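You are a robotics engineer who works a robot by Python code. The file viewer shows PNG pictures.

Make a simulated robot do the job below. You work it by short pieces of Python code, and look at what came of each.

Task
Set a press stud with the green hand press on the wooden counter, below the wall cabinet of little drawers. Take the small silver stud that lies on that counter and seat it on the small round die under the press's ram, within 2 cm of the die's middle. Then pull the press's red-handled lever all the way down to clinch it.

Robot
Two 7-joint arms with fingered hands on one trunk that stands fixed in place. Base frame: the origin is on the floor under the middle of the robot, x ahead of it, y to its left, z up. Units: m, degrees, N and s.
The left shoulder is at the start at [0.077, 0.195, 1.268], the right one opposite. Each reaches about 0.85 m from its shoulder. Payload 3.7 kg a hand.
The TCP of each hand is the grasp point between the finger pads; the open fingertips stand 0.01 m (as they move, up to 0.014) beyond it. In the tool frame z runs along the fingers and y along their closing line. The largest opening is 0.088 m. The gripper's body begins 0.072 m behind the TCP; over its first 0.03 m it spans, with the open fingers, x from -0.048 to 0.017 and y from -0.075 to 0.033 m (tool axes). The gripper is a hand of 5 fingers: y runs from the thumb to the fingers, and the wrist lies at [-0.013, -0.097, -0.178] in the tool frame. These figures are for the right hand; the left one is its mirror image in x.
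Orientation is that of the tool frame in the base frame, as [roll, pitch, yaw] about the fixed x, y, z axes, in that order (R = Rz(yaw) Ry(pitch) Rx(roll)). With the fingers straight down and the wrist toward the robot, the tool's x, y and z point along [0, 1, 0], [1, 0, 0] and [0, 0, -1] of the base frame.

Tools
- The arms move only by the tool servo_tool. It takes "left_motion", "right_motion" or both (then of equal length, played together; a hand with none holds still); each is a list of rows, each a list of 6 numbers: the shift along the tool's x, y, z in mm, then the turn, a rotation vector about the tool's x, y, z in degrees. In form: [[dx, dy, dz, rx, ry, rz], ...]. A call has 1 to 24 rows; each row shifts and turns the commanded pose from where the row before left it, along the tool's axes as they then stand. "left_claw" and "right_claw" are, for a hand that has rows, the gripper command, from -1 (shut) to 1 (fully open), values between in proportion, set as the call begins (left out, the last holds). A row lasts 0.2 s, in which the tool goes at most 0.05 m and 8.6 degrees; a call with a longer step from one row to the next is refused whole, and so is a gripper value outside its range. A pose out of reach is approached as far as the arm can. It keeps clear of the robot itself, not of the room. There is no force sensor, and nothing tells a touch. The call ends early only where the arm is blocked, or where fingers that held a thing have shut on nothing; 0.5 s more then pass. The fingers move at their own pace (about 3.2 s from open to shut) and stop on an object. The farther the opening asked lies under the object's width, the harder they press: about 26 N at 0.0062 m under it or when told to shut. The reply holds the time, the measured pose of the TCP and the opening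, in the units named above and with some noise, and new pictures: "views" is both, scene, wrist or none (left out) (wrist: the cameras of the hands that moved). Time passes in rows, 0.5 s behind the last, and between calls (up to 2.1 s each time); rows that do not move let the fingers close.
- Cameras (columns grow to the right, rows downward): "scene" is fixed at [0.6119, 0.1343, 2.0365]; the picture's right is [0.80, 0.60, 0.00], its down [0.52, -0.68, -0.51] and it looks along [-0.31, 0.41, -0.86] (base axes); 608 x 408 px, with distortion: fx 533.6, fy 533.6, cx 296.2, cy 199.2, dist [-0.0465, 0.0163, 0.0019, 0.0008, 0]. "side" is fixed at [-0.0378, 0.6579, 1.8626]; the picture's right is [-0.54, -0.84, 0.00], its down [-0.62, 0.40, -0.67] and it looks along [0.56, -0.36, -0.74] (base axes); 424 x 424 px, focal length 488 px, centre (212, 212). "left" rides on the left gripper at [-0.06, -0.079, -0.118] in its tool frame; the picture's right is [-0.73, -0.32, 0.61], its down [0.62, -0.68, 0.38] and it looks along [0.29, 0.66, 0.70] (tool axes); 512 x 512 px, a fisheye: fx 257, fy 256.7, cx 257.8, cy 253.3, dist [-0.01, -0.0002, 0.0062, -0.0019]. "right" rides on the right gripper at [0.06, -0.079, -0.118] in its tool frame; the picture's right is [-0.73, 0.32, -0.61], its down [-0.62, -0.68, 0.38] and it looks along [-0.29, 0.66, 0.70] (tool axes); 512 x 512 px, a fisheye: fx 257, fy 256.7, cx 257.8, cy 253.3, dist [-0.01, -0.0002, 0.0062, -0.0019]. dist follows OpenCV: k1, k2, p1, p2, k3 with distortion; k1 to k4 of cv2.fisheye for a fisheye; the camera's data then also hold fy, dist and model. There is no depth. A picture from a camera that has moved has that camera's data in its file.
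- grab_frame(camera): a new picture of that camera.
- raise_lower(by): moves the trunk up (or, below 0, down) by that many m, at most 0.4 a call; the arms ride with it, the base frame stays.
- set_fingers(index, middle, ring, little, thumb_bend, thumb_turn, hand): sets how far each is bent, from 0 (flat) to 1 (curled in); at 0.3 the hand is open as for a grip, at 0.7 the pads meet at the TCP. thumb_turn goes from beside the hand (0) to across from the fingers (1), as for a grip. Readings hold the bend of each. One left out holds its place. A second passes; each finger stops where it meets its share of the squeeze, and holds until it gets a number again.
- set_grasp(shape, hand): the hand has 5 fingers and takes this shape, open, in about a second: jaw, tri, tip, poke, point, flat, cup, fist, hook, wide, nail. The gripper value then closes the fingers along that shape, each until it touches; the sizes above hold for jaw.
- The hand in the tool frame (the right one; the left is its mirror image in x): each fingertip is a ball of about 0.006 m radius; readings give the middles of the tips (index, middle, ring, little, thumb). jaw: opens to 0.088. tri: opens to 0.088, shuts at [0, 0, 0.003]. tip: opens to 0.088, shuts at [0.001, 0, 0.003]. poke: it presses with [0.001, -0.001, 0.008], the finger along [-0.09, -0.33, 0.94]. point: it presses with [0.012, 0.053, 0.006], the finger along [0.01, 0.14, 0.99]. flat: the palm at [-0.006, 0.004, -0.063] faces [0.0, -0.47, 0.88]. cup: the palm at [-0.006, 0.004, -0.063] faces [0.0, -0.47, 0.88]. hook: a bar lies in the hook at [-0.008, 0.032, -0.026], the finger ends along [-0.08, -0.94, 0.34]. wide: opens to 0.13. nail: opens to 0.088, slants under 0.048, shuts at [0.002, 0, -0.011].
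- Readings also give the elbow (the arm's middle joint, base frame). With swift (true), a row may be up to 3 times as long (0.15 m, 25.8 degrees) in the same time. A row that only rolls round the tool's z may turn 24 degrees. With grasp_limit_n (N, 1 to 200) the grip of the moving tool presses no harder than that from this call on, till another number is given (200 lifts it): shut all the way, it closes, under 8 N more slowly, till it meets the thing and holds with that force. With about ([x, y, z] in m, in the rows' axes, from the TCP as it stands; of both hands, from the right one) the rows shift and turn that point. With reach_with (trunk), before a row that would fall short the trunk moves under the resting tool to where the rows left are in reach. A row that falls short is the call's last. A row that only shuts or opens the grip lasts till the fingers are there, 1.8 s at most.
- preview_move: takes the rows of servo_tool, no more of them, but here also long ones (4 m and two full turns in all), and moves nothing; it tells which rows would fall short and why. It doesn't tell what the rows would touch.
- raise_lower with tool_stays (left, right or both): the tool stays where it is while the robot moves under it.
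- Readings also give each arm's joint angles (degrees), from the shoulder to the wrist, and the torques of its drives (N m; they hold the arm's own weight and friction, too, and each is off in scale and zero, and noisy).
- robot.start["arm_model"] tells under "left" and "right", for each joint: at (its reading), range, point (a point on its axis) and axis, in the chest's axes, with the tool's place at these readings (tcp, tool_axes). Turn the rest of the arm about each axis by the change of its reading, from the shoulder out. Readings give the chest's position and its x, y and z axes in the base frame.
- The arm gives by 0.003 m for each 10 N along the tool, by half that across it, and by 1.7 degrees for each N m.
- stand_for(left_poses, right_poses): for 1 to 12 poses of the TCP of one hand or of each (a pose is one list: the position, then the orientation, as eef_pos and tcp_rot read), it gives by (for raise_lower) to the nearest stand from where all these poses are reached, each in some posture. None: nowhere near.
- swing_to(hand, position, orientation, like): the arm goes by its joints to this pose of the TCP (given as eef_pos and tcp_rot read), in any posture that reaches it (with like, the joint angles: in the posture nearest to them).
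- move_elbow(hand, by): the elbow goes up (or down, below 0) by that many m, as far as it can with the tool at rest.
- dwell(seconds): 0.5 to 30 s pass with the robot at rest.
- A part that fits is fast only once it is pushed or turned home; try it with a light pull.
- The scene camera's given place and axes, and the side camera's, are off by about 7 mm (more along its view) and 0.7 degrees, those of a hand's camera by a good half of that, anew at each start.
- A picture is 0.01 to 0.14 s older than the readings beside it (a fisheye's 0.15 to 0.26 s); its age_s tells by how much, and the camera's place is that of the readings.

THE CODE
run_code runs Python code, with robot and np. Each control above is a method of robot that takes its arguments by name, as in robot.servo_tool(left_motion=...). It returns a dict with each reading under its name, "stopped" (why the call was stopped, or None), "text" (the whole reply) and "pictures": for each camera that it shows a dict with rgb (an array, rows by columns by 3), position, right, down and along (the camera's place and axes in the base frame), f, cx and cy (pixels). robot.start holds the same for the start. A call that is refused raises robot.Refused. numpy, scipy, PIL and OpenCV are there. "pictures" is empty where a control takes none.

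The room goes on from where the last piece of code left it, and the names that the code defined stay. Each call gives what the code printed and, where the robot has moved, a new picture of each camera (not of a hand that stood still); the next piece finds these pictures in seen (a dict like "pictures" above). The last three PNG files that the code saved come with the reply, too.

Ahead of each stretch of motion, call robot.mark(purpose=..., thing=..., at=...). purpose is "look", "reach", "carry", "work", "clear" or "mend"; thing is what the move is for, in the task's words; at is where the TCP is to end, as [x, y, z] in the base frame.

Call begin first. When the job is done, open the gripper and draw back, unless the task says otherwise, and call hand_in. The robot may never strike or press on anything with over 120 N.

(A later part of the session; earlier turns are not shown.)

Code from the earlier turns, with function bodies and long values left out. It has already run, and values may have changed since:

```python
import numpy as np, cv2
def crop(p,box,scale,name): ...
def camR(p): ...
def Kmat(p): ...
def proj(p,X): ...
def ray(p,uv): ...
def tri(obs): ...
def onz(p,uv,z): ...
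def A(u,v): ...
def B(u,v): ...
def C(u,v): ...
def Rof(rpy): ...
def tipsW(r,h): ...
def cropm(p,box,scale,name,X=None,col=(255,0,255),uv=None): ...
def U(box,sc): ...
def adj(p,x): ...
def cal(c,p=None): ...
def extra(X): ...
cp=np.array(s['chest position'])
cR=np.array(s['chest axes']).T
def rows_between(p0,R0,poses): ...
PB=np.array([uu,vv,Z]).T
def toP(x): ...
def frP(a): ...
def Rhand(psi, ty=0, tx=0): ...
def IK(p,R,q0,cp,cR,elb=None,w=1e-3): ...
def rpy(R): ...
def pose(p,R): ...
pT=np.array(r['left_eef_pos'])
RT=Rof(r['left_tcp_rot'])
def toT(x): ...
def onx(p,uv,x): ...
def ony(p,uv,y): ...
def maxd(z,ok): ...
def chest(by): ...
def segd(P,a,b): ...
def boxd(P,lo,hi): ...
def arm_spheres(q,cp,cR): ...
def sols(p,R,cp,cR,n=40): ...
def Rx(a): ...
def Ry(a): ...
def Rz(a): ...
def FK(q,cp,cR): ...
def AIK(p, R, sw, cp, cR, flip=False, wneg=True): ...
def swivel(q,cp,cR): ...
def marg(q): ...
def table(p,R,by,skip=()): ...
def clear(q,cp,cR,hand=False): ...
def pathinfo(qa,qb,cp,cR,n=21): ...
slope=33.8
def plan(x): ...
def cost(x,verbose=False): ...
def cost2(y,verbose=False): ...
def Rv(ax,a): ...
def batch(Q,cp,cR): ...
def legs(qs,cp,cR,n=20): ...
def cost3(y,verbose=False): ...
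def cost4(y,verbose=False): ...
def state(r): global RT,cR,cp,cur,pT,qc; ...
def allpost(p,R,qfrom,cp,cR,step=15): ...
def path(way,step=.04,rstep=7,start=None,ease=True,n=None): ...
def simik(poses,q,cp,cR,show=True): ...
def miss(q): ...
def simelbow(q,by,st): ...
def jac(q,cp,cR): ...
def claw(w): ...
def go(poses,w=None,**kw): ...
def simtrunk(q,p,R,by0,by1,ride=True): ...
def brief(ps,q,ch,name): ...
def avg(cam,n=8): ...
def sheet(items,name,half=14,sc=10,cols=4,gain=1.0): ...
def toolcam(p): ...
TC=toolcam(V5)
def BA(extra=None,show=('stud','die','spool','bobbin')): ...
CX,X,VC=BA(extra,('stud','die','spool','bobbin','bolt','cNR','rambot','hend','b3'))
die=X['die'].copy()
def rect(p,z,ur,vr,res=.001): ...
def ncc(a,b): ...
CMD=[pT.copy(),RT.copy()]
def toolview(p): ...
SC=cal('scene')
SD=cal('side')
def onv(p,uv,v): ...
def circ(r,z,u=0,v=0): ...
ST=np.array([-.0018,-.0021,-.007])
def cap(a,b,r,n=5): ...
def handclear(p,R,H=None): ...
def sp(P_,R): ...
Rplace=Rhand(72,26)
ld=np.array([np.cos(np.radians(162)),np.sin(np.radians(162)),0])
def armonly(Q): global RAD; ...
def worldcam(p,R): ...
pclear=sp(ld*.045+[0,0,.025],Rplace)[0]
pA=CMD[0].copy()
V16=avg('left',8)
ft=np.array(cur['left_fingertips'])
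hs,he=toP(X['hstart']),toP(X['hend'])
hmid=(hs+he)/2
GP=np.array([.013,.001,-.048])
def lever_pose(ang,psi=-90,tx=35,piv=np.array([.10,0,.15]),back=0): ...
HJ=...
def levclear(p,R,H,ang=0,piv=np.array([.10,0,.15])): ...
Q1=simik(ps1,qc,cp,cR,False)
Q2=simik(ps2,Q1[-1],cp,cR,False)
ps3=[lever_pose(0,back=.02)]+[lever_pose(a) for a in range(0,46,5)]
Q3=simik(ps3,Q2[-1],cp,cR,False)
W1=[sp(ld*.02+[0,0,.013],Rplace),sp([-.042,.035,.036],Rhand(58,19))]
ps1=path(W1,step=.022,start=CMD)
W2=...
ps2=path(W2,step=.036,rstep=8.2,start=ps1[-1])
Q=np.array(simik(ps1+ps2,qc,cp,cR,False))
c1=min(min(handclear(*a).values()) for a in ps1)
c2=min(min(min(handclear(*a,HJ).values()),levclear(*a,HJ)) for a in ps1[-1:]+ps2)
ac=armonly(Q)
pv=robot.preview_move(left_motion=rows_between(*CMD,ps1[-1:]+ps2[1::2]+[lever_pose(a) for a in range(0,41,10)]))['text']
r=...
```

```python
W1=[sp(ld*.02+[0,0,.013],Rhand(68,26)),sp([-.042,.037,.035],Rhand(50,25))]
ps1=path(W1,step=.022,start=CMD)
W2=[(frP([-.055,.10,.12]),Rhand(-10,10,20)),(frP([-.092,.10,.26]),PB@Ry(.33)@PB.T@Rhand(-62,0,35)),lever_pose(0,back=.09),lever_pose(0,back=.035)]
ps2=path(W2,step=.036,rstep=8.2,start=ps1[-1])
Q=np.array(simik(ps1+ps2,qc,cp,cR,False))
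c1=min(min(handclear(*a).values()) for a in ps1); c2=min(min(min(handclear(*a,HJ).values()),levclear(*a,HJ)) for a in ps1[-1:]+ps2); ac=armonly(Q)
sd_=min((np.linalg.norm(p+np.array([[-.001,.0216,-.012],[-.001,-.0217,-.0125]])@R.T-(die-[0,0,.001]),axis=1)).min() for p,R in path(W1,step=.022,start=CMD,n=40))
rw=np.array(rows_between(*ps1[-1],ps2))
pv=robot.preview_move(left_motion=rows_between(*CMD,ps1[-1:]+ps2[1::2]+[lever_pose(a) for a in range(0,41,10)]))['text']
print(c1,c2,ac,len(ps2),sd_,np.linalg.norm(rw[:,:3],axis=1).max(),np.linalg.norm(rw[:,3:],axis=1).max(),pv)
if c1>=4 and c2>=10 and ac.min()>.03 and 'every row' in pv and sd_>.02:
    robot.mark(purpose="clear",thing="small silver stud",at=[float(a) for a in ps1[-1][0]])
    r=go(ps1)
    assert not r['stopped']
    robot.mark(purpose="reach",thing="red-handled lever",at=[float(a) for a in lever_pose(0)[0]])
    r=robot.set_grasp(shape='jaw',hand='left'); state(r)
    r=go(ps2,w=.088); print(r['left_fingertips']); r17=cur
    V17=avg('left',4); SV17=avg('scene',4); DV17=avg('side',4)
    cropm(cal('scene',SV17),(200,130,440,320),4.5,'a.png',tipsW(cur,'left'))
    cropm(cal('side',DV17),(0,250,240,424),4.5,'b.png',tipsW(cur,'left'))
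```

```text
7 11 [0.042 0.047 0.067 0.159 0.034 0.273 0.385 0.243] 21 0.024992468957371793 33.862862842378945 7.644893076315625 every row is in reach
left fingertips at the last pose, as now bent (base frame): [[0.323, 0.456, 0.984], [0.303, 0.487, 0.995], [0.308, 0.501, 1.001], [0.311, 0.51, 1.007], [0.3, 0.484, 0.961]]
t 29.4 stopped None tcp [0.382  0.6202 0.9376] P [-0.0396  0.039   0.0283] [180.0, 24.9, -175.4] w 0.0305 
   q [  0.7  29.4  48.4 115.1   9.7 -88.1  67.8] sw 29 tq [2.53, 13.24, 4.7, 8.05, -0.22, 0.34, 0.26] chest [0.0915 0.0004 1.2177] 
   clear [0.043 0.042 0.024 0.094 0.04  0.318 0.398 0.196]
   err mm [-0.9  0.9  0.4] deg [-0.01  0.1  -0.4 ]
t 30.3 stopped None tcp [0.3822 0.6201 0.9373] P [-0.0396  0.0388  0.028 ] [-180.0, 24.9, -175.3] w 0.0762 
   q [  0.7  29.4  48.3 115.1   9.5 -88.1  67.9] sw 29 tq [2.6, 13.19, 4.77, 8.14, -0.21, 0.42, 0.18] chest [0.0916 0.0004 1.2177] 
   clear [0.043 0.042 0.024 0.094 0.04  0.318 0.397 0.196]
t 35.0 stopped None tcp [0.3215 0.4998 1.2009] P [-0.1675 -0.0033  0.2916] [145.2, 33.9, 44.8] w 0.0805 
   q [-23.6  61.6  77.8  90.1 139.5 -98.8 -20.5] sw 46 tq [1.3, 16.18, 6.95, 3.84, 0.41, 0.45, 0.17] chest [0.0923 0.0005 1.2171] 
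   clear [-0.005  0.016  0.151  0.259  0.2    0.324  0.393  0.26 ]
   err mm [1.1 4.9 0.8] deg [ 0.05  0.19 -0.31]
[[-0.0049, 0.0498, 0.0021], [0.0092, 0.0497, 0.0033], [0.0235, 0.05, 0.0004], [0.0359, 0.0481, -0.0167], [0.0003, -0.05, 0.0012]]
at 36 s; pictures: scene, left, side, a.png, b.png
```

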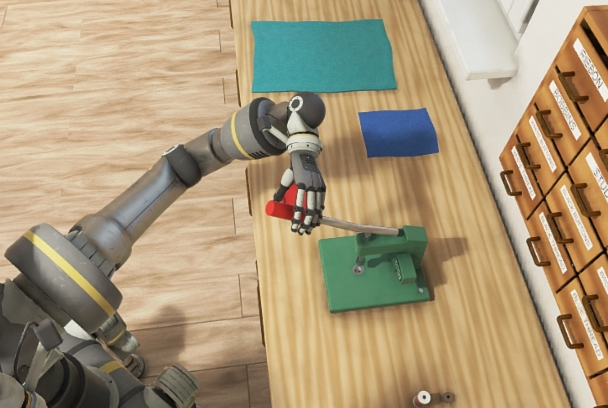

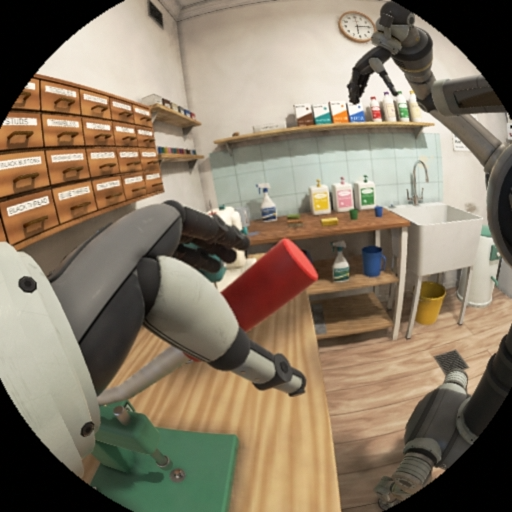

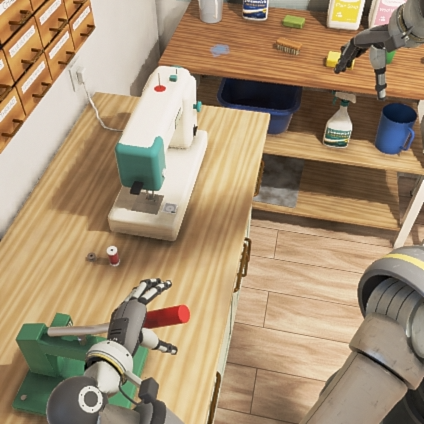

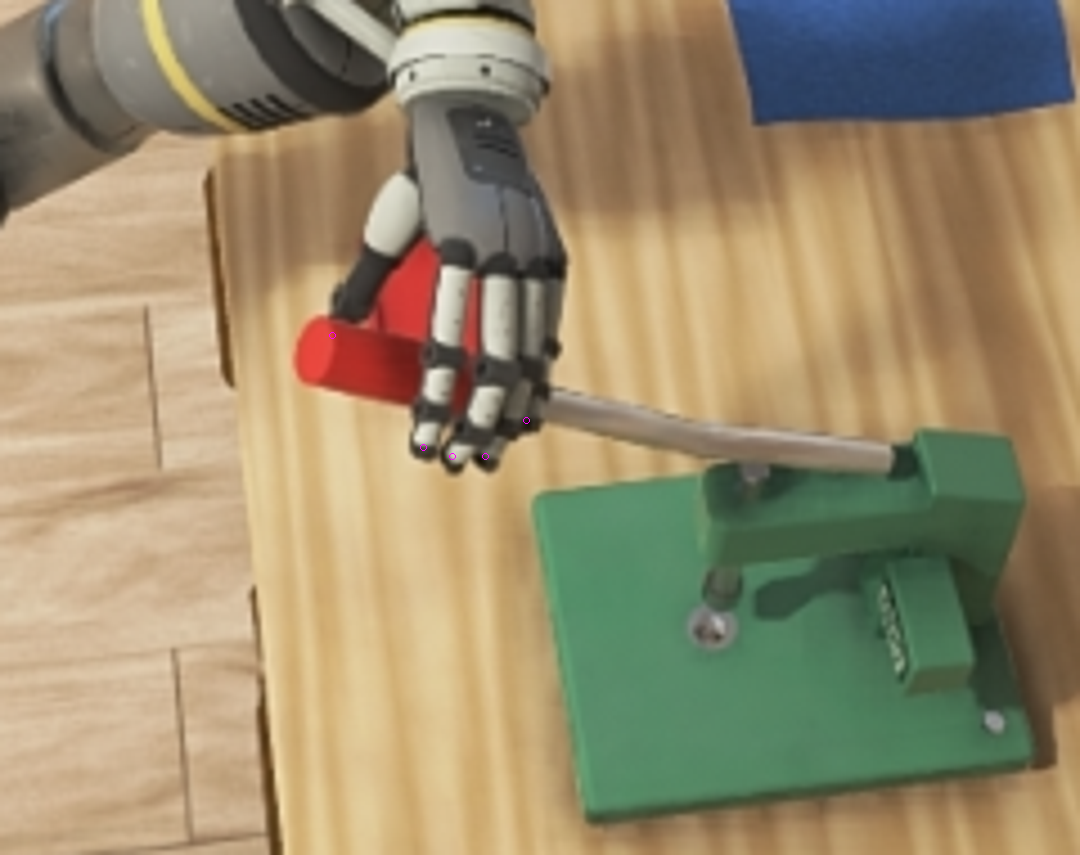

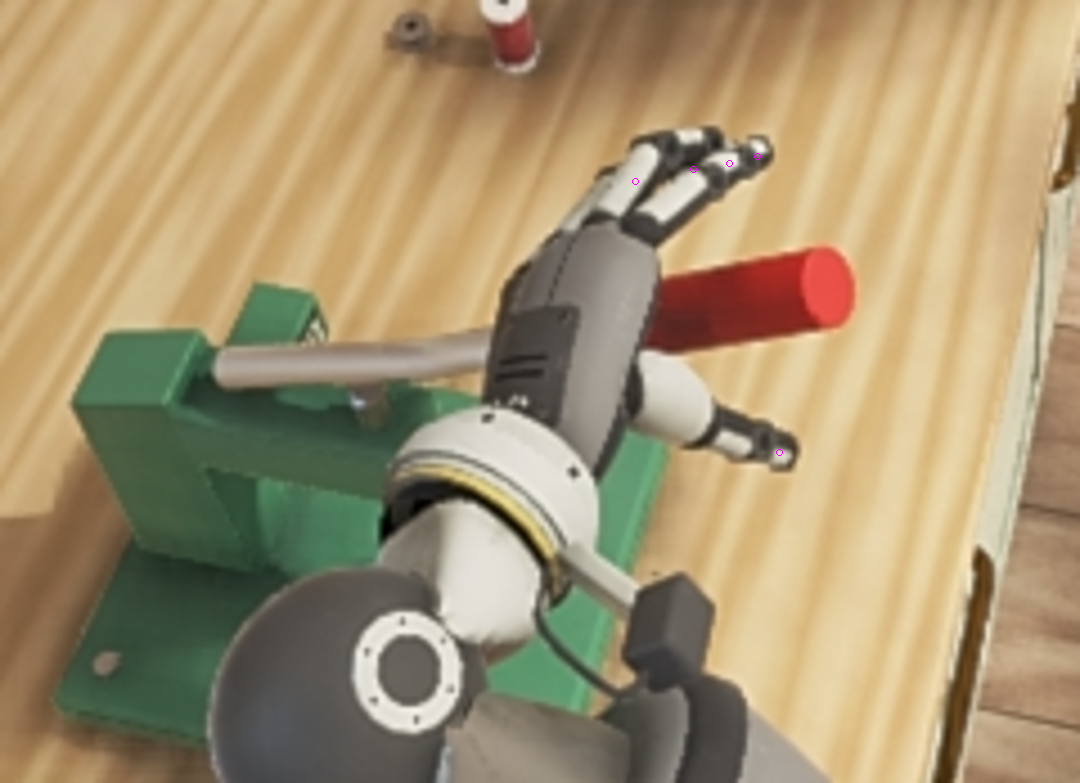

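```python
pm=np.mean([pT,FK(qc,cp,cR)[0],V17['position']-RT@TC['position']],0); print(pT,FK(qc,cp,cR)[0],V17['position']-RT@TC['position'])
CMD=[pm,RT.copy()]
ps=[lever_pose(0,back=b) for b in (.026,.014,.005,0)]+[lever_pose(0)]*10
r=go(ps,w=0,grasp_limit_n=15); print(r['text']); r18=cur
def looks(box=(200,130,440,320)):
    global VL,VS,VD
    VL=avg('left',3); VS=avg('scene',4); VD=avg('side',4)
    cropm(cal('scene',VS),box,4.5,'a.png'); cropm(cal('side',VD),(0,250,240,424),4.5,'b.png')
looks()
```

```text
[0.3215 0.4998 1.2009] [0.3224 0.4995 1.1987] [0.3197 0.4993 1.1992]
t 41.3 stopped None tcp [0.325  0.4664 1.1766] P [-0.1887 -0.0294  0.2673] [145.3, 33.8, 44.9] w 0.0 
   q [-23.3  56.6  75.   98.7 138.  -94.3 -19.8] sw 47 tq [0.93, 14.92, 7.08, 4.58, 0.48, 0.54, 0.21] chest [0.092  0.0005 1.2171] 
   clear [-0.044 -0.002  0.145  0.255  0.185  0.306  0.397  0.282]
   err mm [ 1.7 -3.   0.3] deg [ 0.18  0.18 -0.27]
t: 41.3
left_eef_pos: [0.325, 0.4664, 1.1766]
left_tcp_rot: [145.3, 33.8, 44.9]
left_gripper_width: 0.0
left_shape: jaw
left_bend: [0.7, 0.7, 0.7, 0.7, 0.69, 1.0]
left_fingertips: [[-0.0048, 0.0021, 0.004], [0.0087, 0.0036, 0.0031], [0.0234, 0.0048, 0.0011], [0.0364, 0.0082, -0.0099], [0.0006, -0.0081, 0.0021]]
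left_joint angles: [-23.3, 56.6, 75.0, 98.7, 138.0, -94.3, -19.8]
left_joint torques: [0.93, 14.92, 7.08, 4.58, 0.48, 0.54, 0.21]
left_elbow: [0.0271, 0.4882, 1.0815]
right_eef_pos: [0.4295, 0.0459, 1.4009]
right_tcp_rot: [-179.9, -0.3, 90.0]
right_gripper_width: 0.0878
right_shape: jaw
right_bend: [0.3, 0.3, 0.3, 0.3, 0.3, 0.97]
right_fingertips: [[0.0051, 0.0494, 0.0025], [-0.0086, 0.0504, 0.0036], [-0.0236, 0.0505, -0.0004], [-0.036, 0.0479, -0.0153], [0.0, -0.0499, 0.001]]
right_joint angles: [143.0, 12.7, -67.4, 93.0, -84.2, 113.1, -97.6]
right_joint torques: [9.97, 2.35, 6.75, -4.34, -0.48, -0.17, -0.01]
right_elbow: [0.3562, -0.2424, 1.44]
left joints allow a turn about the tool's z of: [60.0, -120.0]
trunk travel left (down, up): [-0.234, 0.182]
chest position: [0.092, 0.0005, 1.2171]
chest axes: [[0.9784, 0.0, -0.2069], [0.0, 1.0, -0.0001], [0.2069, 0.0001, 0.9784]]
at 41 s; pictures: scene, left, side, a.png, b.png
```

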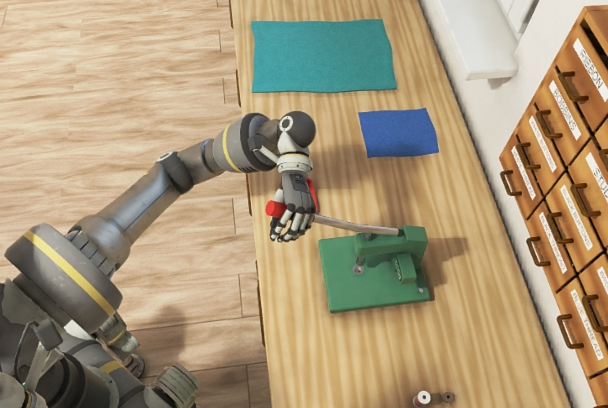

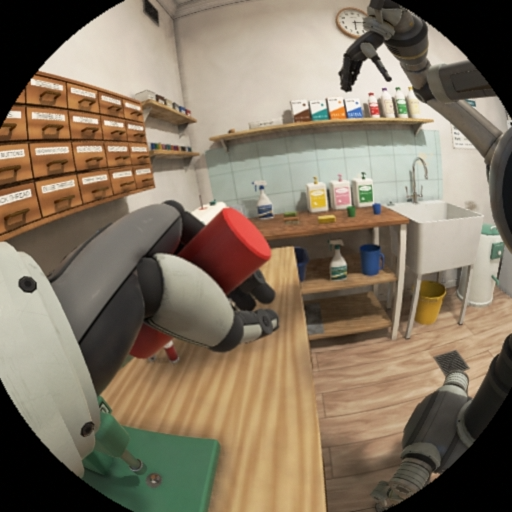

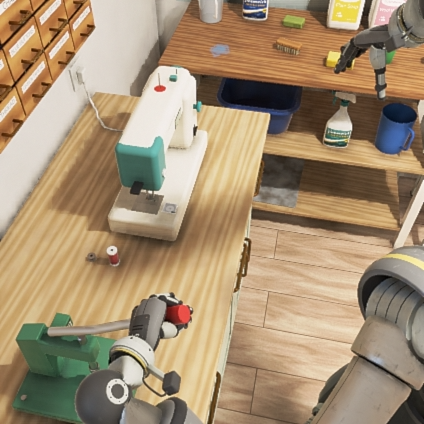

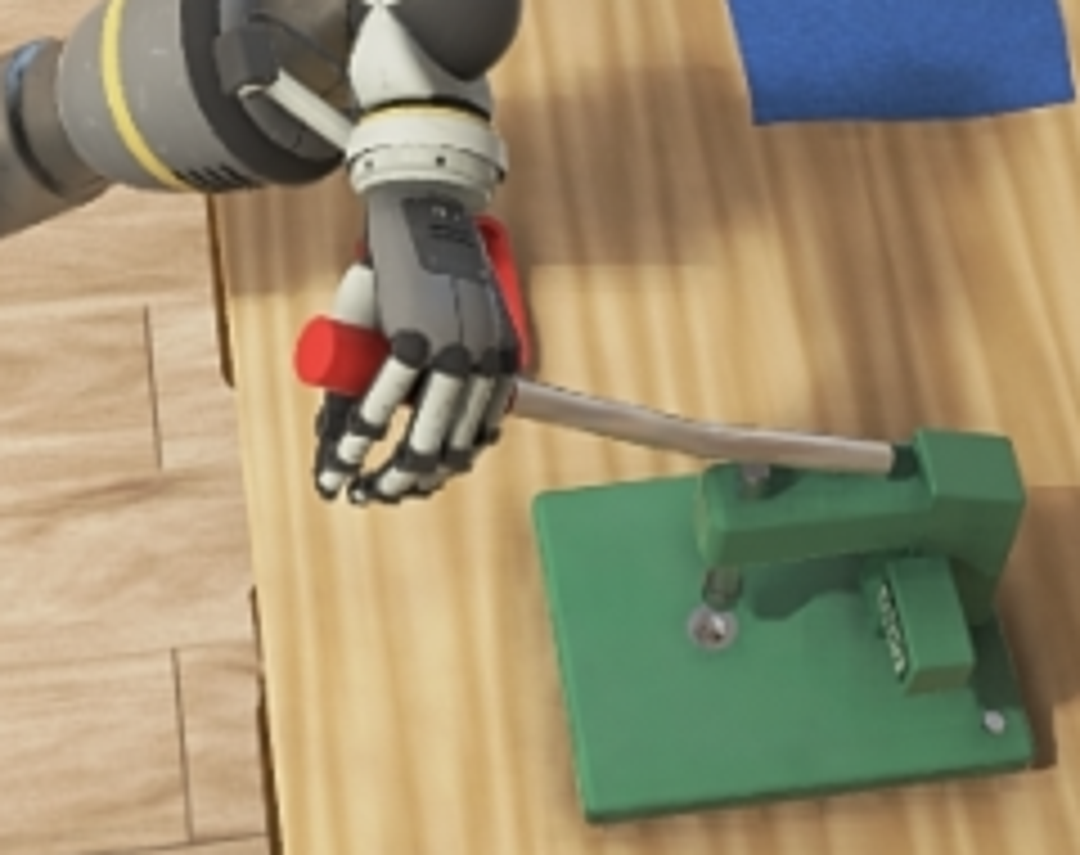

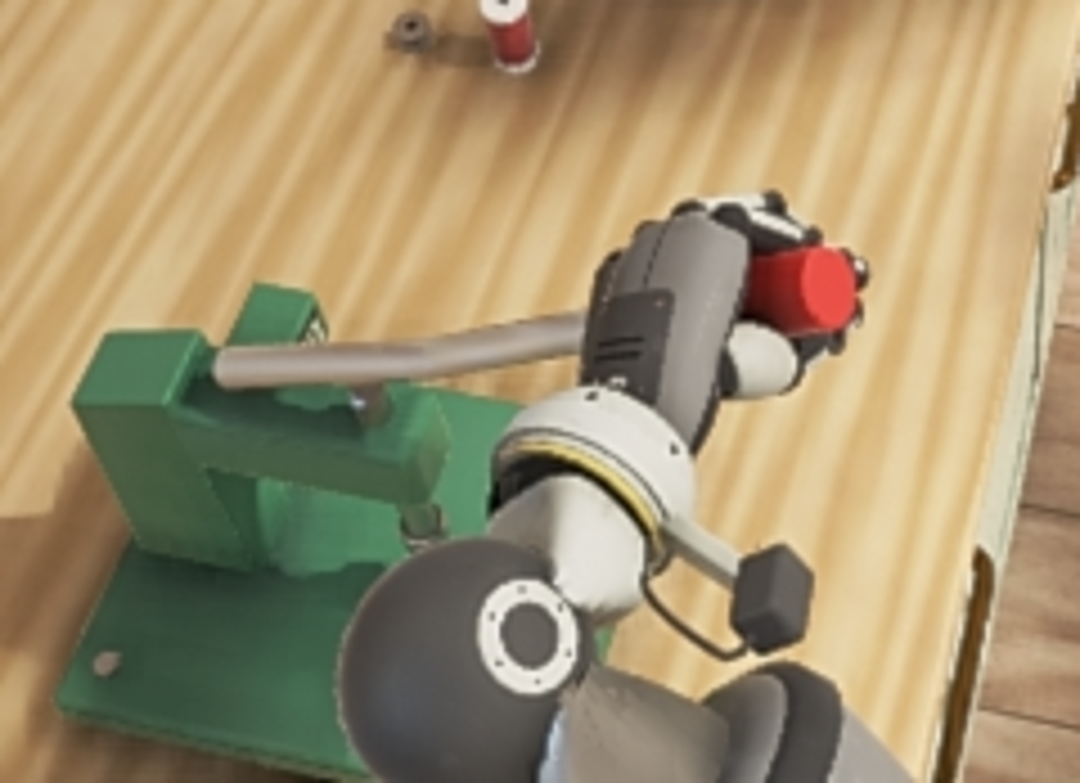

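```python
robot.mark(purpose="work",thing="red-handled lever",at=[float(a) for a in lever_pose(25)[0]])
def force(r,ref):
    q=np.array(r['left_joint angles']); J=jac(q,cp,cR)[2]*180/np.pi
    return np.linalg.lstsq(J[:3,:4].T,(np.array(r['left_joint torques'])-np.array(ref))[:4],rcond=None)[0]@PB
r=go([lever_pose(a) for a in (1.2,3.5,6,8.5,11,13.5,15)]); print(r['left_fingertips'],force(r,r18['left_joint torques'])); r19=cur
looks()
```

```text
t 43.2 stopped None tcp [0.3118 0.4517 1.0975] P [-0.2084 -0.0305  0.1882] [145.1, 18.5, 44.7] w 0.0 
   q [-21.4  44.   71.9 107.4 128.9 -93.8 -37.3] sw 45 tq [-1.46, 12.26, 5.85, 5.57, 0.37, -0.54, 0.55] chest [0.0923 0.0006 1.2174] 
   clear [0.014 0.027 0.131 0.24  0.153 0.314 0.405 0.322]
   err mm [ 3.  -3.2 -0.4] deg [ 0.28 -0.15 -0.33]
[[-0.0032, 0.0002, 0.003], [0.0085, 0.0021, 0.0024], [0.023, -0.0014, 0.0], [0.0361, 0.0039, -0.0104], [0.0018, -0.0027, 0.0]] [-11.2057   4.6394  -5.3494]
at 43 s; pictures: scene, left, side, a.png, b.png
```

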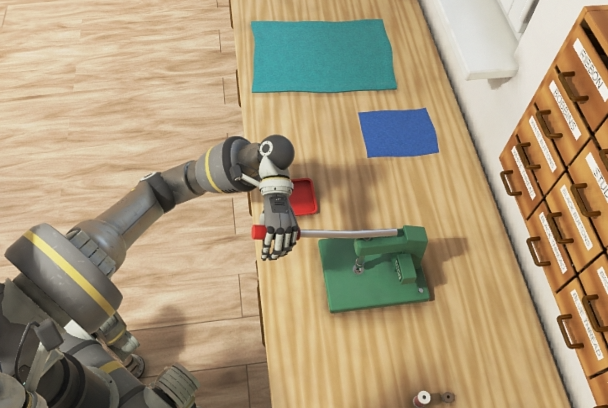

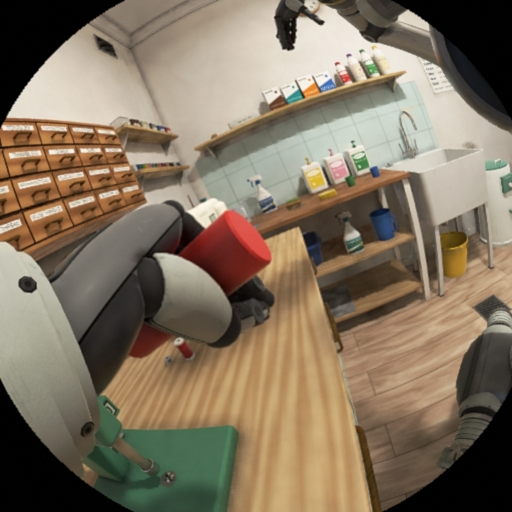

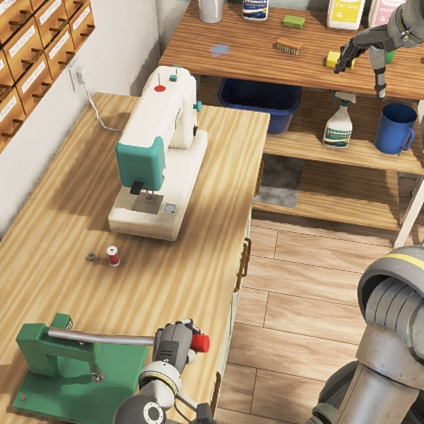

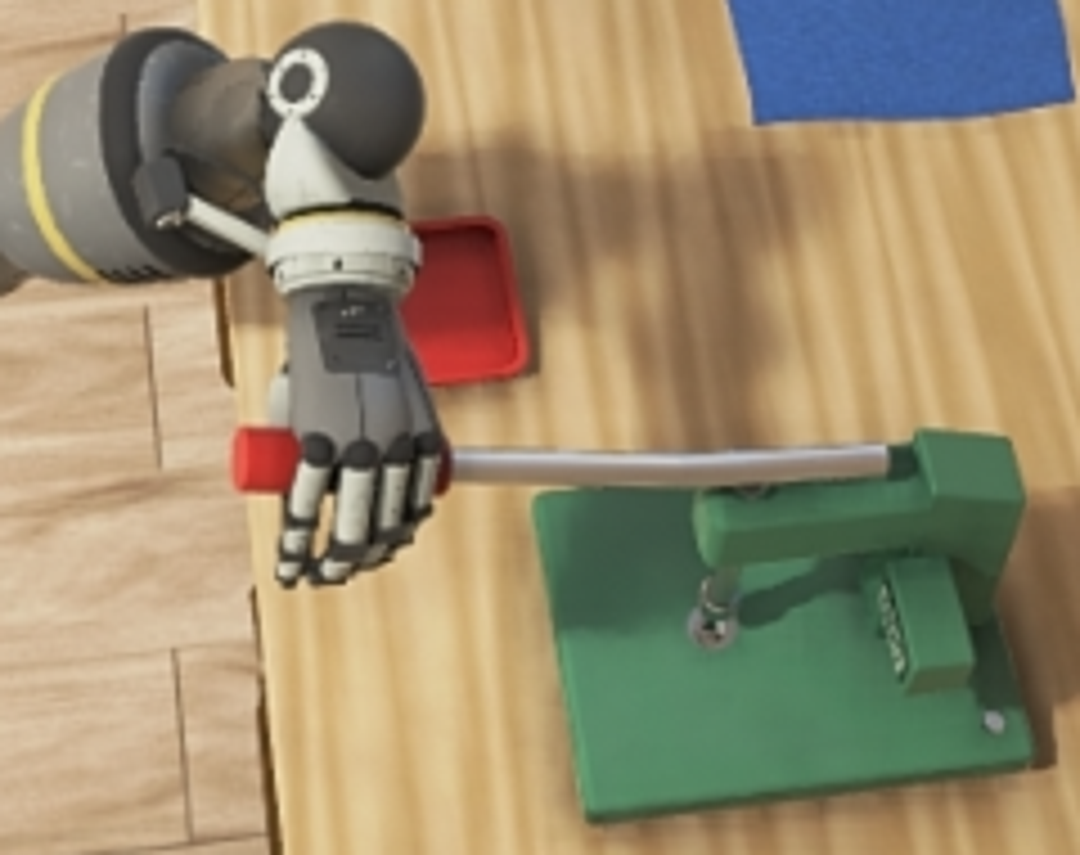

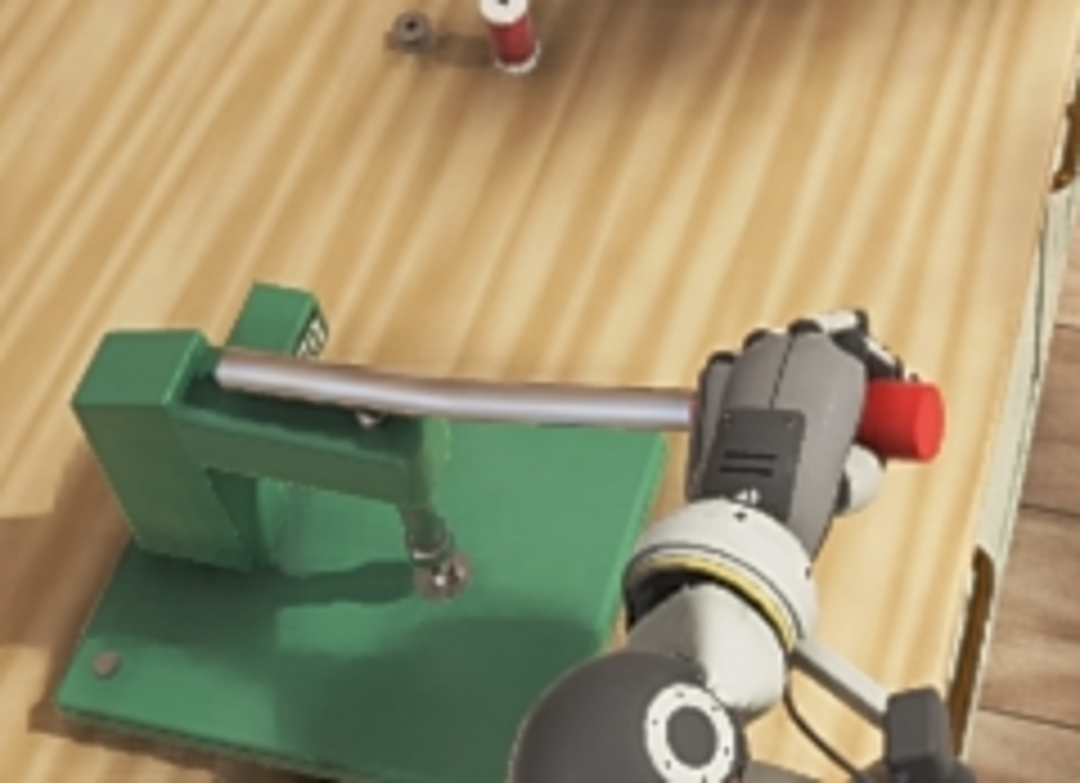

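```python
ga=U((200,130),4.5); gb=U((0,250),4.5)
x,er=tri([(SC,ga(241,460)),(SD,gb(931,421))]); h1=toP(x); print(h1,er,he)
x,er=tri([(SC,ga(887,458)),(SD,gb(224,369))]); print('root',toP(x),er,toP(X['root']))
for pv_ in ([.064,0,.165],[.07,0,.16],[.075,0,.16]):
    a,b=he-pv_,h1-pv_; print(pv_,np.linalg.norm(a),np.linalg.norm(b),np.degrees(np.arctan2(a[2],-a[0])-np.arctan2(b[2],-b[0])))
cropm(cal('left',VL),(90,410,210,510),9,'c.png',[frP([0,0,z]) for z in (0,.01,.02,.03,.04,.05)])
cropm(cal('side',VD),(75,345,120,395),18,'b.png',[frP([0,0,z]) for z in (0,.01,.02,.03,.04,.05)])
cropm(cal('left',V17),(100,400,220,500),9,'a.png',[frP([0,0,z]) for z in (0,.01,.02,.03,.04,.05)])
```

```text
[-0.2272  0.0002  0.2364] [array([-0.3,  0.1]), array([-0.3, -0. ])] [-0.1933  0.0007  0.3187]
root [0.0612 0.0007 0.1675] [array([-0.1,  0. ]), array([-0.1, -0. ])] [ 0.0645 -0.0002  0.165 ]
[0.064, 0, 0.165] 0.2997658527716763 0.2998313200071962 17.06783335311436
[0.07, 0, 0.16] 0.3074833061462592 0.3068689522094353 16.6545751463599
[0.075, 0, 0.16] 0.3117762999408089 0.31171384410425146 16.409170454951436
at 43 s; pictures: c.png, b.png, a.png
```

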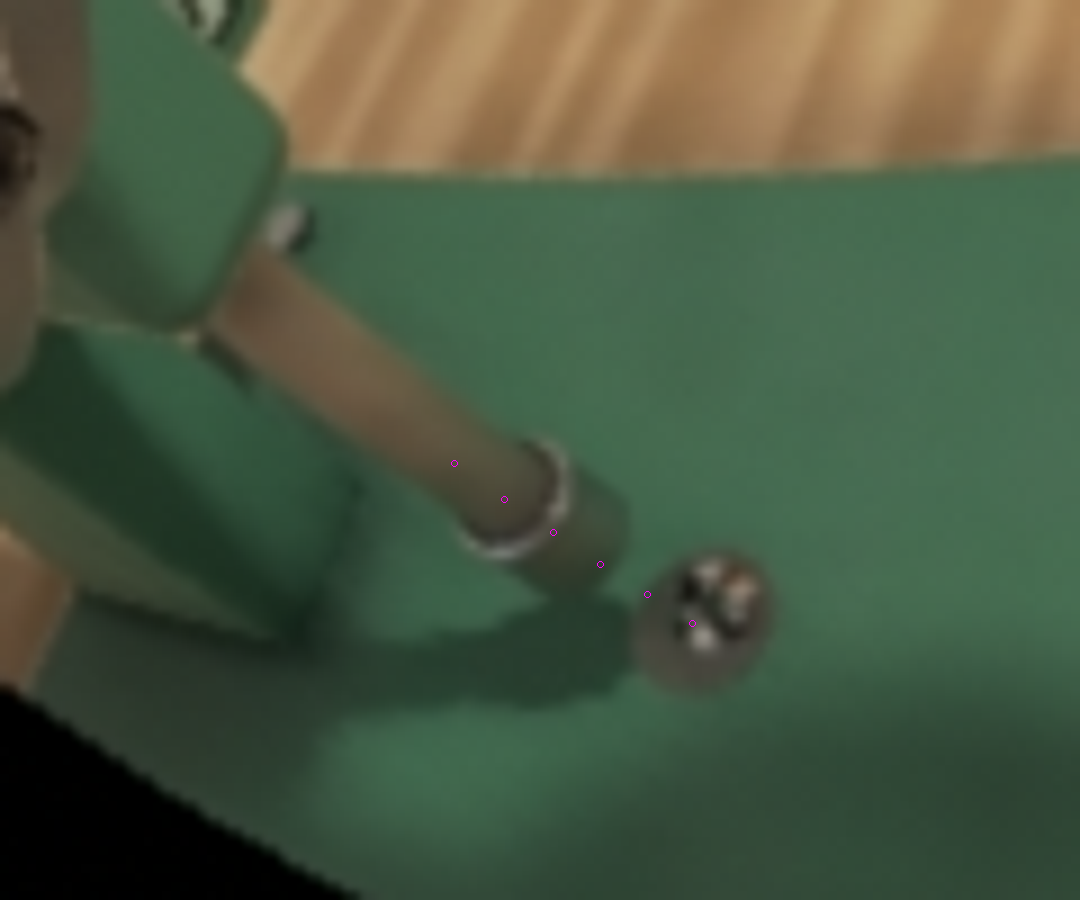

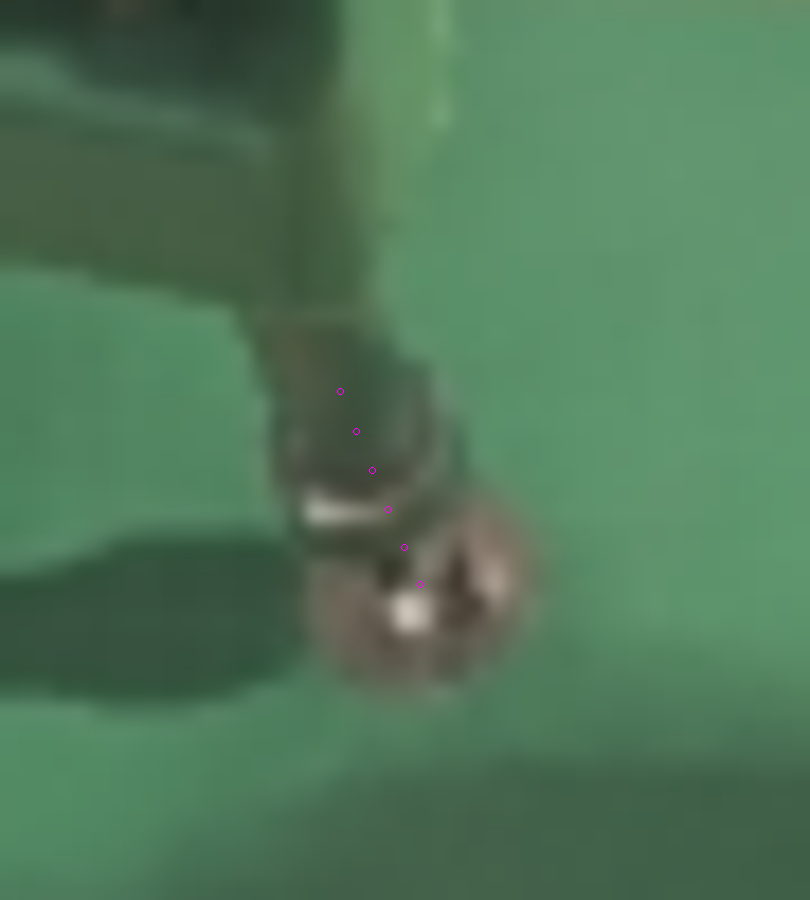

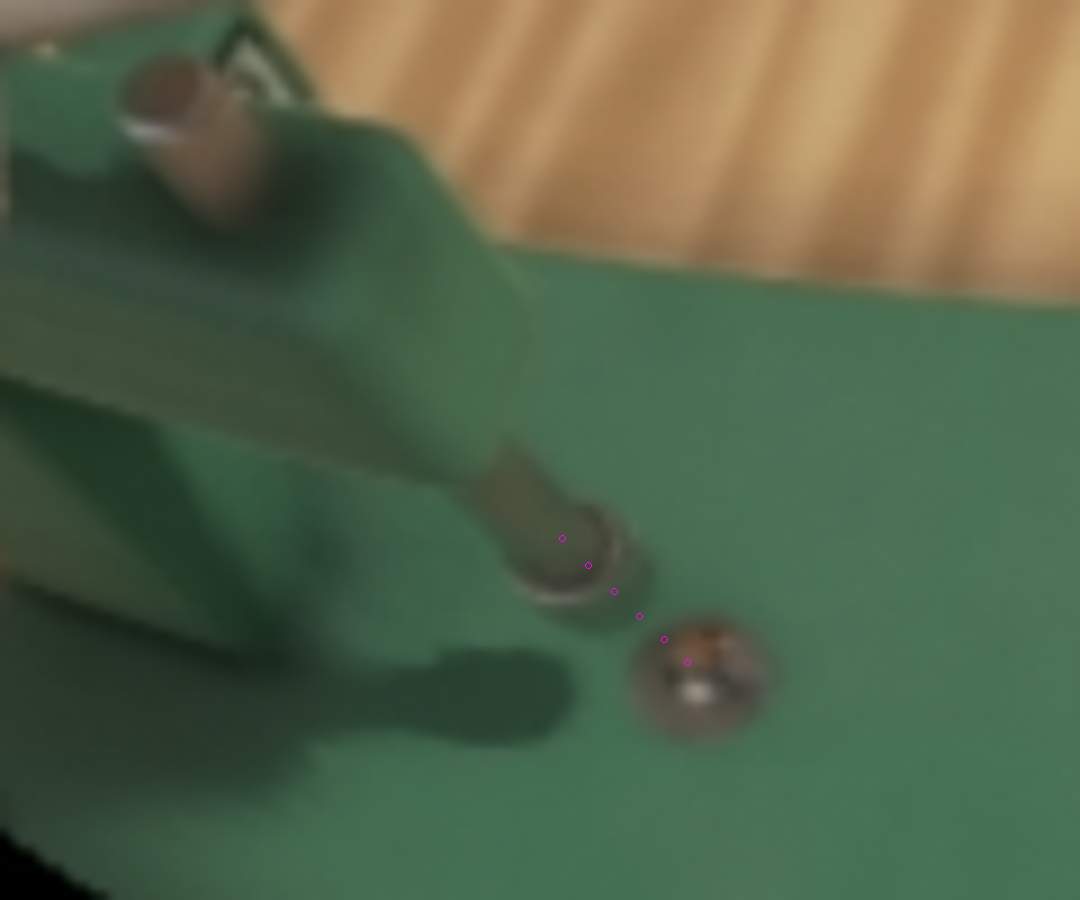

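```python
piv2=frP([.066,0,.164]); pB,RB=CMD[0].copy(),CMD[1].copy()
def arc(a):
    Rr=PB@Ry(np.radians(-(a-17)))@PB.T; return piv2+Rr@(pB-piv2),Rr@RB
robot.mark(purpose="work",thing="red-handled lever",at=[float(a) for a in arc(40)[0]])
ang=17; log=[]
while ang<44:
    prev=cur
    r=go([arc(ang+2),arc(ang+4)]); ang+=4
    dF=force(r,prev['left_joint torques']); lag=(pT-CMD[0])[2]; print('ang',ang,'dF',dF,'lag',lag); log.append((ang,cur))
    if r['stopped'] or lag>.004 or dF[2]<-10: break
looks()
cropm(cal('left',VL),(80,370,240,510),7,'c.png',[frP([0,0,z]) for z in (0,.01,.02,.03,.04,.05)])
```

```text
t 44.0 stopped None tcp [0.3097 0.4506 1.0792] P [-0.2107 -0.0298  0.1699] [145.1, 14.7, 44.5] w 0.0 
   q [-20.6  41.5  70.9 108.2 126.4 -94.  -42. ] sw 44 tq [-1.17, 11.72, 5.59, 5.6, 0.28, -0.36, 0.52] chest [0.0919 0.0004 1.2175] 
   clear [0.029 0.04  0.129 0.237 0.143 0.316 0.406 0.328]
   err mm [ 1.6 -3.6  0.5] deg [ 0.14 -0.   -0.53]
ang 21 dF [-0.0936 -0.4568 -0.8046] lag 0.0005411387783573751
t 44.9 stopped None tcp [0.3109 0.4506 1.0624] P [-0.2098 -0.0306  0.1531] [144.9, 10.6, 44.5] w 0.0 
   q [-20.7  39.3  70.  108.8 124.7 -93.3 -47.6] sw 44 tq [-1.55, 11.25, 4.95, 4.96, 0.16, -0.62, 0.4] chest [0.0921 0.0005 1.2176] 
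   clear [0.043 0.052 0.128 0.233 0.135 0.316 0.407 0.334]
   err mm [ 2.6 -3.8  3. ] deg [ 0.07 -0.21 -0.48]
ang 25 dF [ 2.0338 -0.305  -3.2684] lag 0.0029589555510789456
t 45.8 stopped None tcp [0.3096 0.4525 1.0425] P [-0.2094 -0.0284  0.1332] [145.3, 6.6, 44.4] w 0.0 
   q [-19.9  36.9  68.8 109.  121.8 -93.5 -53.1] sw 44 tq [-2.04, 10.49, 4.65, 5.72, 0.03, -0.57, 0.48] chest [0.0918 0.0003 1.2176] 
   clear [0.06  0.067 0.128 0.229 0.117 0.317 0.408 0.339]
   err mm [ 0.2 -3.   2.2] deg [ 0.35  0.07 -0.63]
ang 29 dF [-4.9422  0.4968  0.2084] lag 0.002209397242640687
t 46.7 stopped None tcp [0.3138 0.4534 1.0232] P [-0.2058 -0.0307  0.1139] [145.1, 2.5, 44.3] w 0.0 
   q [-18.7  34.5  67.5 108.7 119.4 -93.4 -58.9] sw 43 tq [-1.63, 10.06, 4.11, 5.6, 0.04, -0.4, 0.49] chest [0.0915 0.0004 1.2177] 
   clear [0.075 0.081 0.128 0.225 0.097 0.316 0.408 0.342]
   err mm [ 2.3 -4.2  1.9] deg [ 0.28 -0.14 -0.7 ]
ang 33 dF [ 1.5735 -1.9611 -1.7391] lag 0.0018991648261175165
t 47.5 stopped None tcp [0.3153 0.4562 1.0034] P [-0.2028 -0.0298  0.0941] [145.0, -1.5, 44.8] w 0.0 
   q [-17.7  32.3  66.4 108.1 116.9 -93.2 -64.8] sw 42 tq [-1.73, 10.08, 4.14, 4.85, -0.24, -0.34, 0.42] chest [0.0916 0.0001 1.2176] 
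   clear [0.09  0.096 0.127 0.221 0.079 0.315 0.408 0.344]
   err mm [ 0.7 -4.5  0.8] deg [ 0.21 -0.21 -0.2 ]
ang 37 dF [ 2.6354  0.6227 -1.766 ] lag 0.0008357420626867729
t 48.4 stopped None tcp [0.3194 0.4612 0.9866] P [-0.1963 -0.0291  0.0773] [145.4, -5.5, 44.4] w 0.0 
   q [-16.7  30.7  65.3 107.  114.6 -93.2 -70.8] sw 41 tq [-2.29, 9.66, 4.7, 4.2, -0.37, -0.2, 0.35] chest [ 0.0916 -0.0006  1.2195] 
   clear [0.103 0.107 0.126 0.218 0.063 0.314 0.407 0.344]
   err mm [ 0.9 -3.4  2.4] deg [ 0.49  0.07 -0.56]
ang 41 dF [-0.1332  2.9259 -0.8276] lag 0.002427846231446651
t 49.3 stopped None tcp [0.3237 0.4651 0.9702] P [-0.1905 -0.0294  0.0609] [145.5, -9.7, 44.5] w 0.0 
   q [-15.6  29.   64.3 105.9 112.3 -92.7 -76.7] sw 40 tq [-2.71, 8.24, 3.92, 3.36, -0.64, -0.47, 0.42] chest [ 0.0913 -0.0006  1.2195] 
   clear [0.116 0.119 0.124 0.214 0.047 0.313 0.407 0.343]
   err mm [ 0.3 -4.3  4. ] deg [ 0.7  -0.01 -0.42]
ang 45 dF [ 0.8118 -0.5022 -4.5408] lag 0.003985872849654459
at 49 s; pictures: scene, left, side, a.png, b.png, c.png
```

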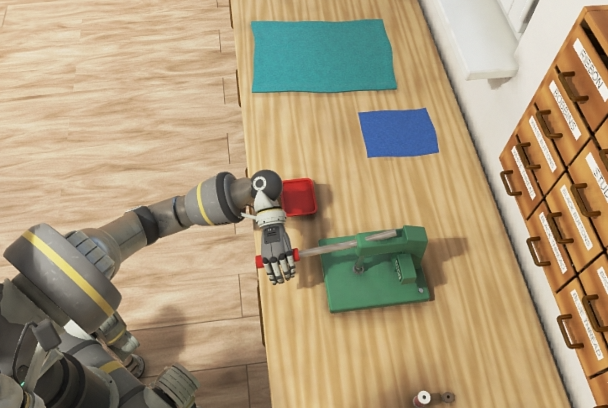

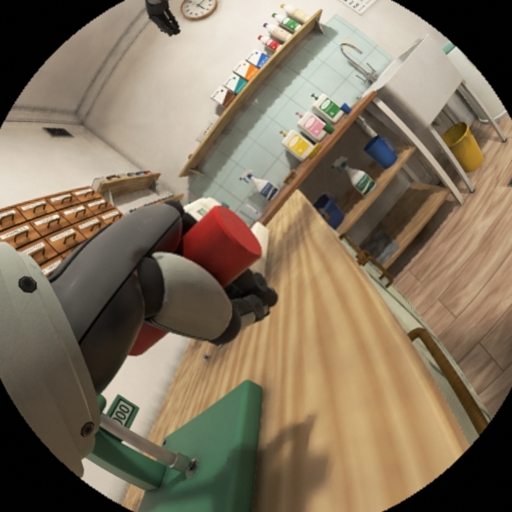

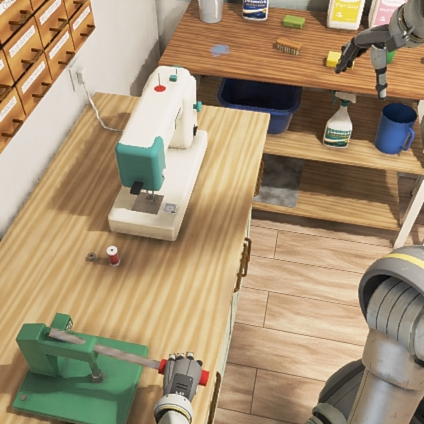

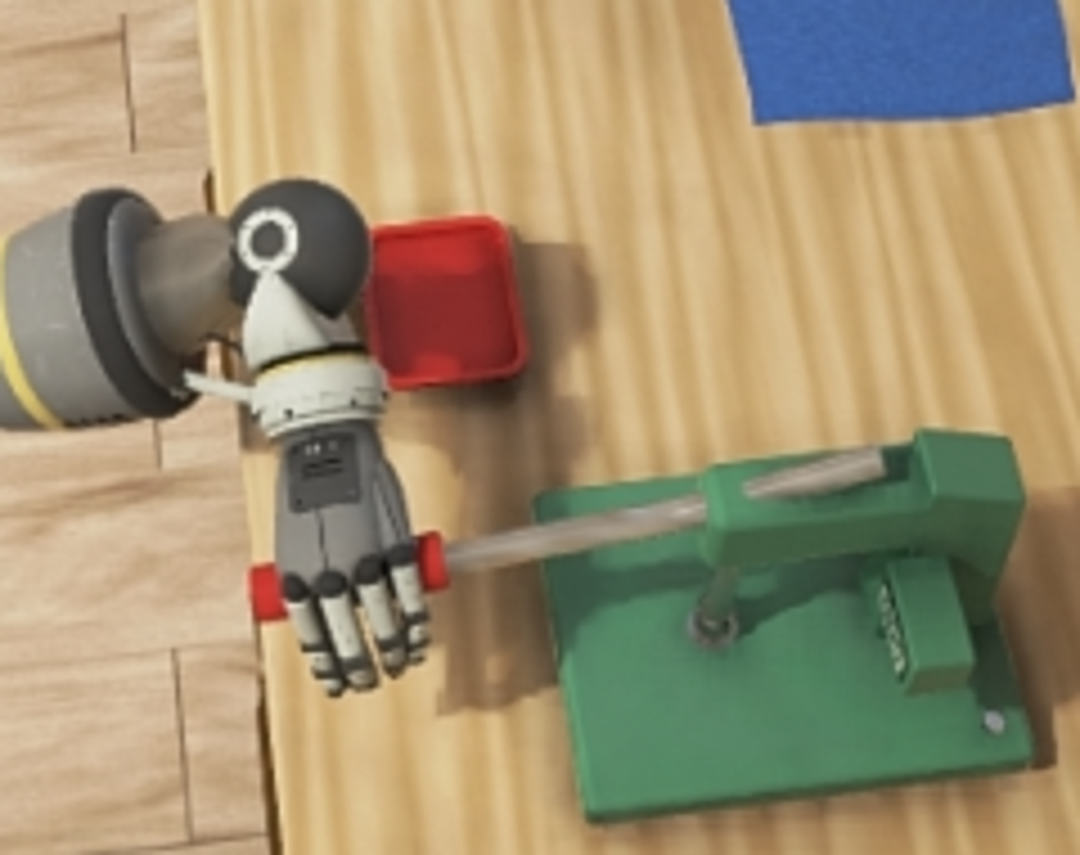

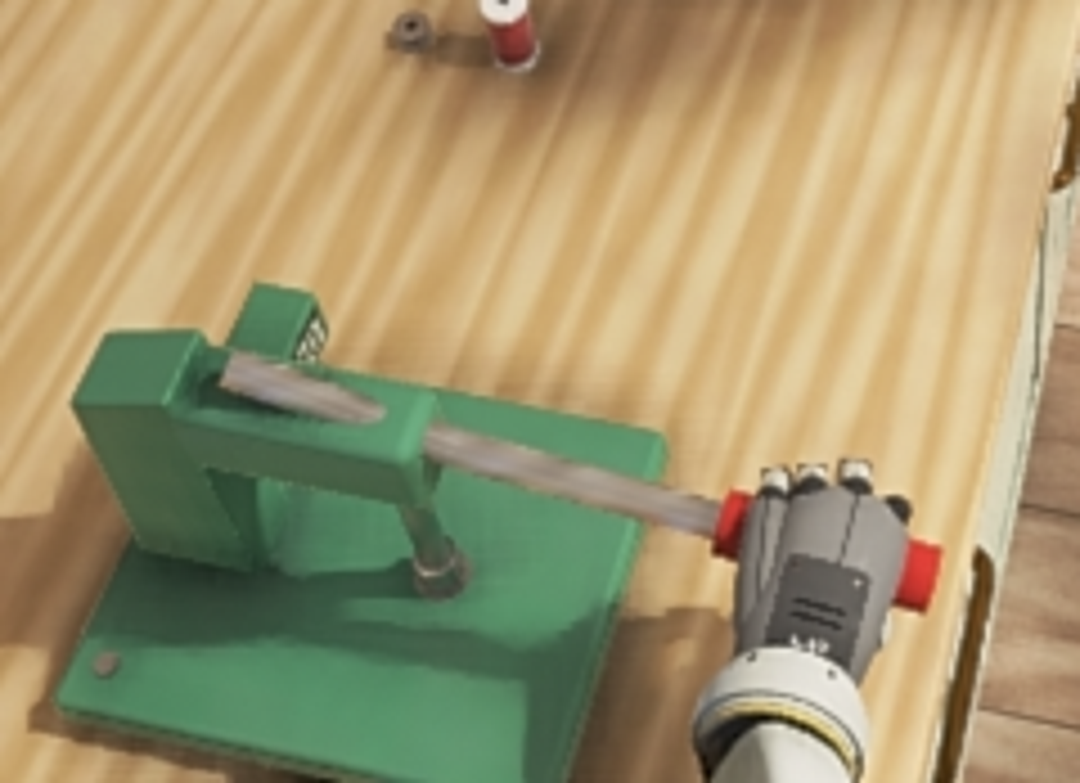

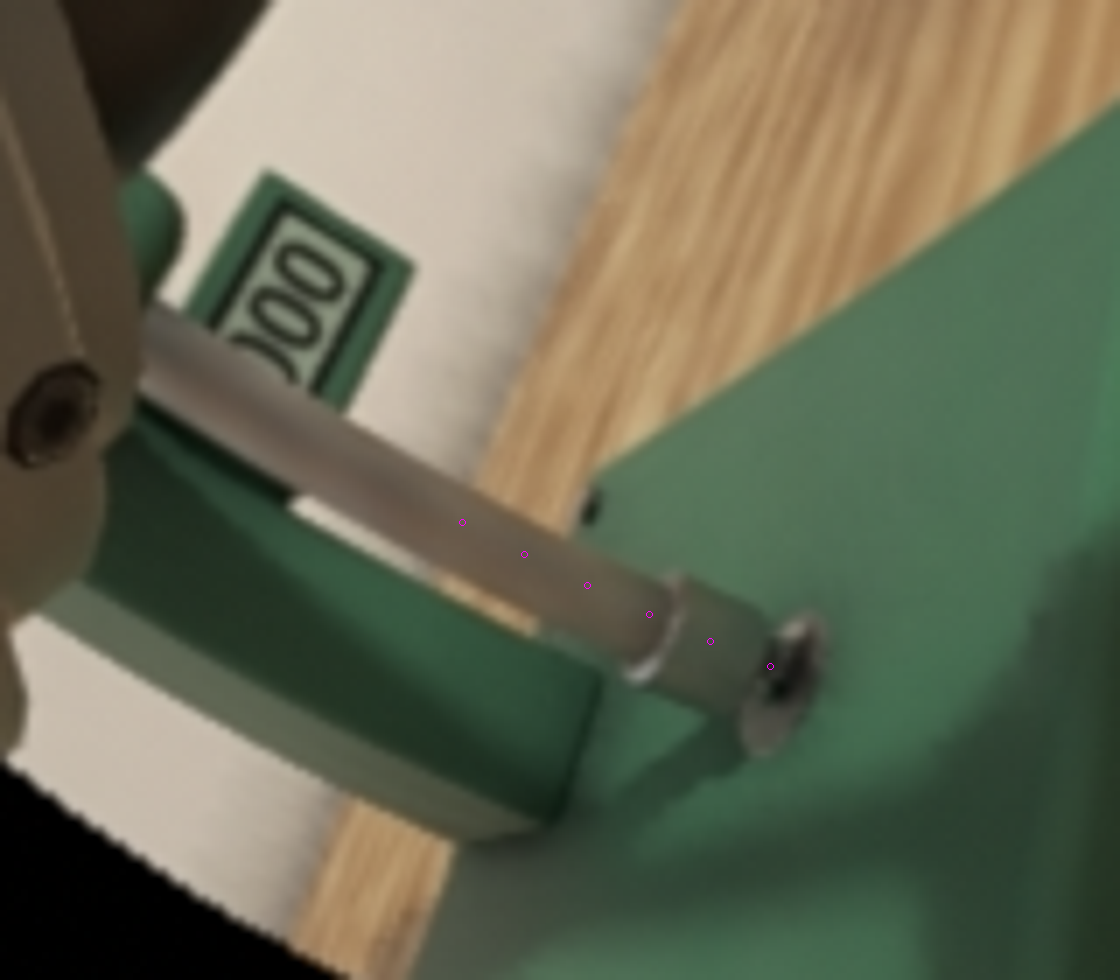

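```python
ref=cur['left_joint torques']
while ang<54:
    r=go([arc(ang+1.25),arc(ang+2.5)]); ang+=2.5
    dF=force(r,ref); lag=(pT-CMD[0])[2]; print('ang',ang,'dF',dF,'lag',lag); log.append((ang,cur))
    if r['stopped'] or lag>.0075 or dF[2]<-12: break
looks()
cropm(cal('left',VL),(80,370,240,510),7,'c.png')
```

```text
t 50.2 stopped None tcp [0.3256 0.468  0.9654] P [-0.1871 -0.0287  0.0561] [146.0, -12.5, 44.5] w 0.0 
   q [-15.1  28.6  64.  105.4 111.1 -92.4 -79.8] sw 40 tq [-4.26, 6.31, 1.74, -1.79, -2.44, -0.34, 0.0] chest [ 0.09   -0.0018  1.2192] 
   clear [0.12  0.122 0.122 0.213 0.042 0.312 0.407 0.343]
   err mm [-1.2 -4.9 10.2] deg [ 1.26  0.12 -0.29]
ang 47.5 dF [ 14.6418   0.218  -18.7314] lag 0.010150233613599569
at 50 s; pictures: scene, left, side, a.png, b.png, c.png
```

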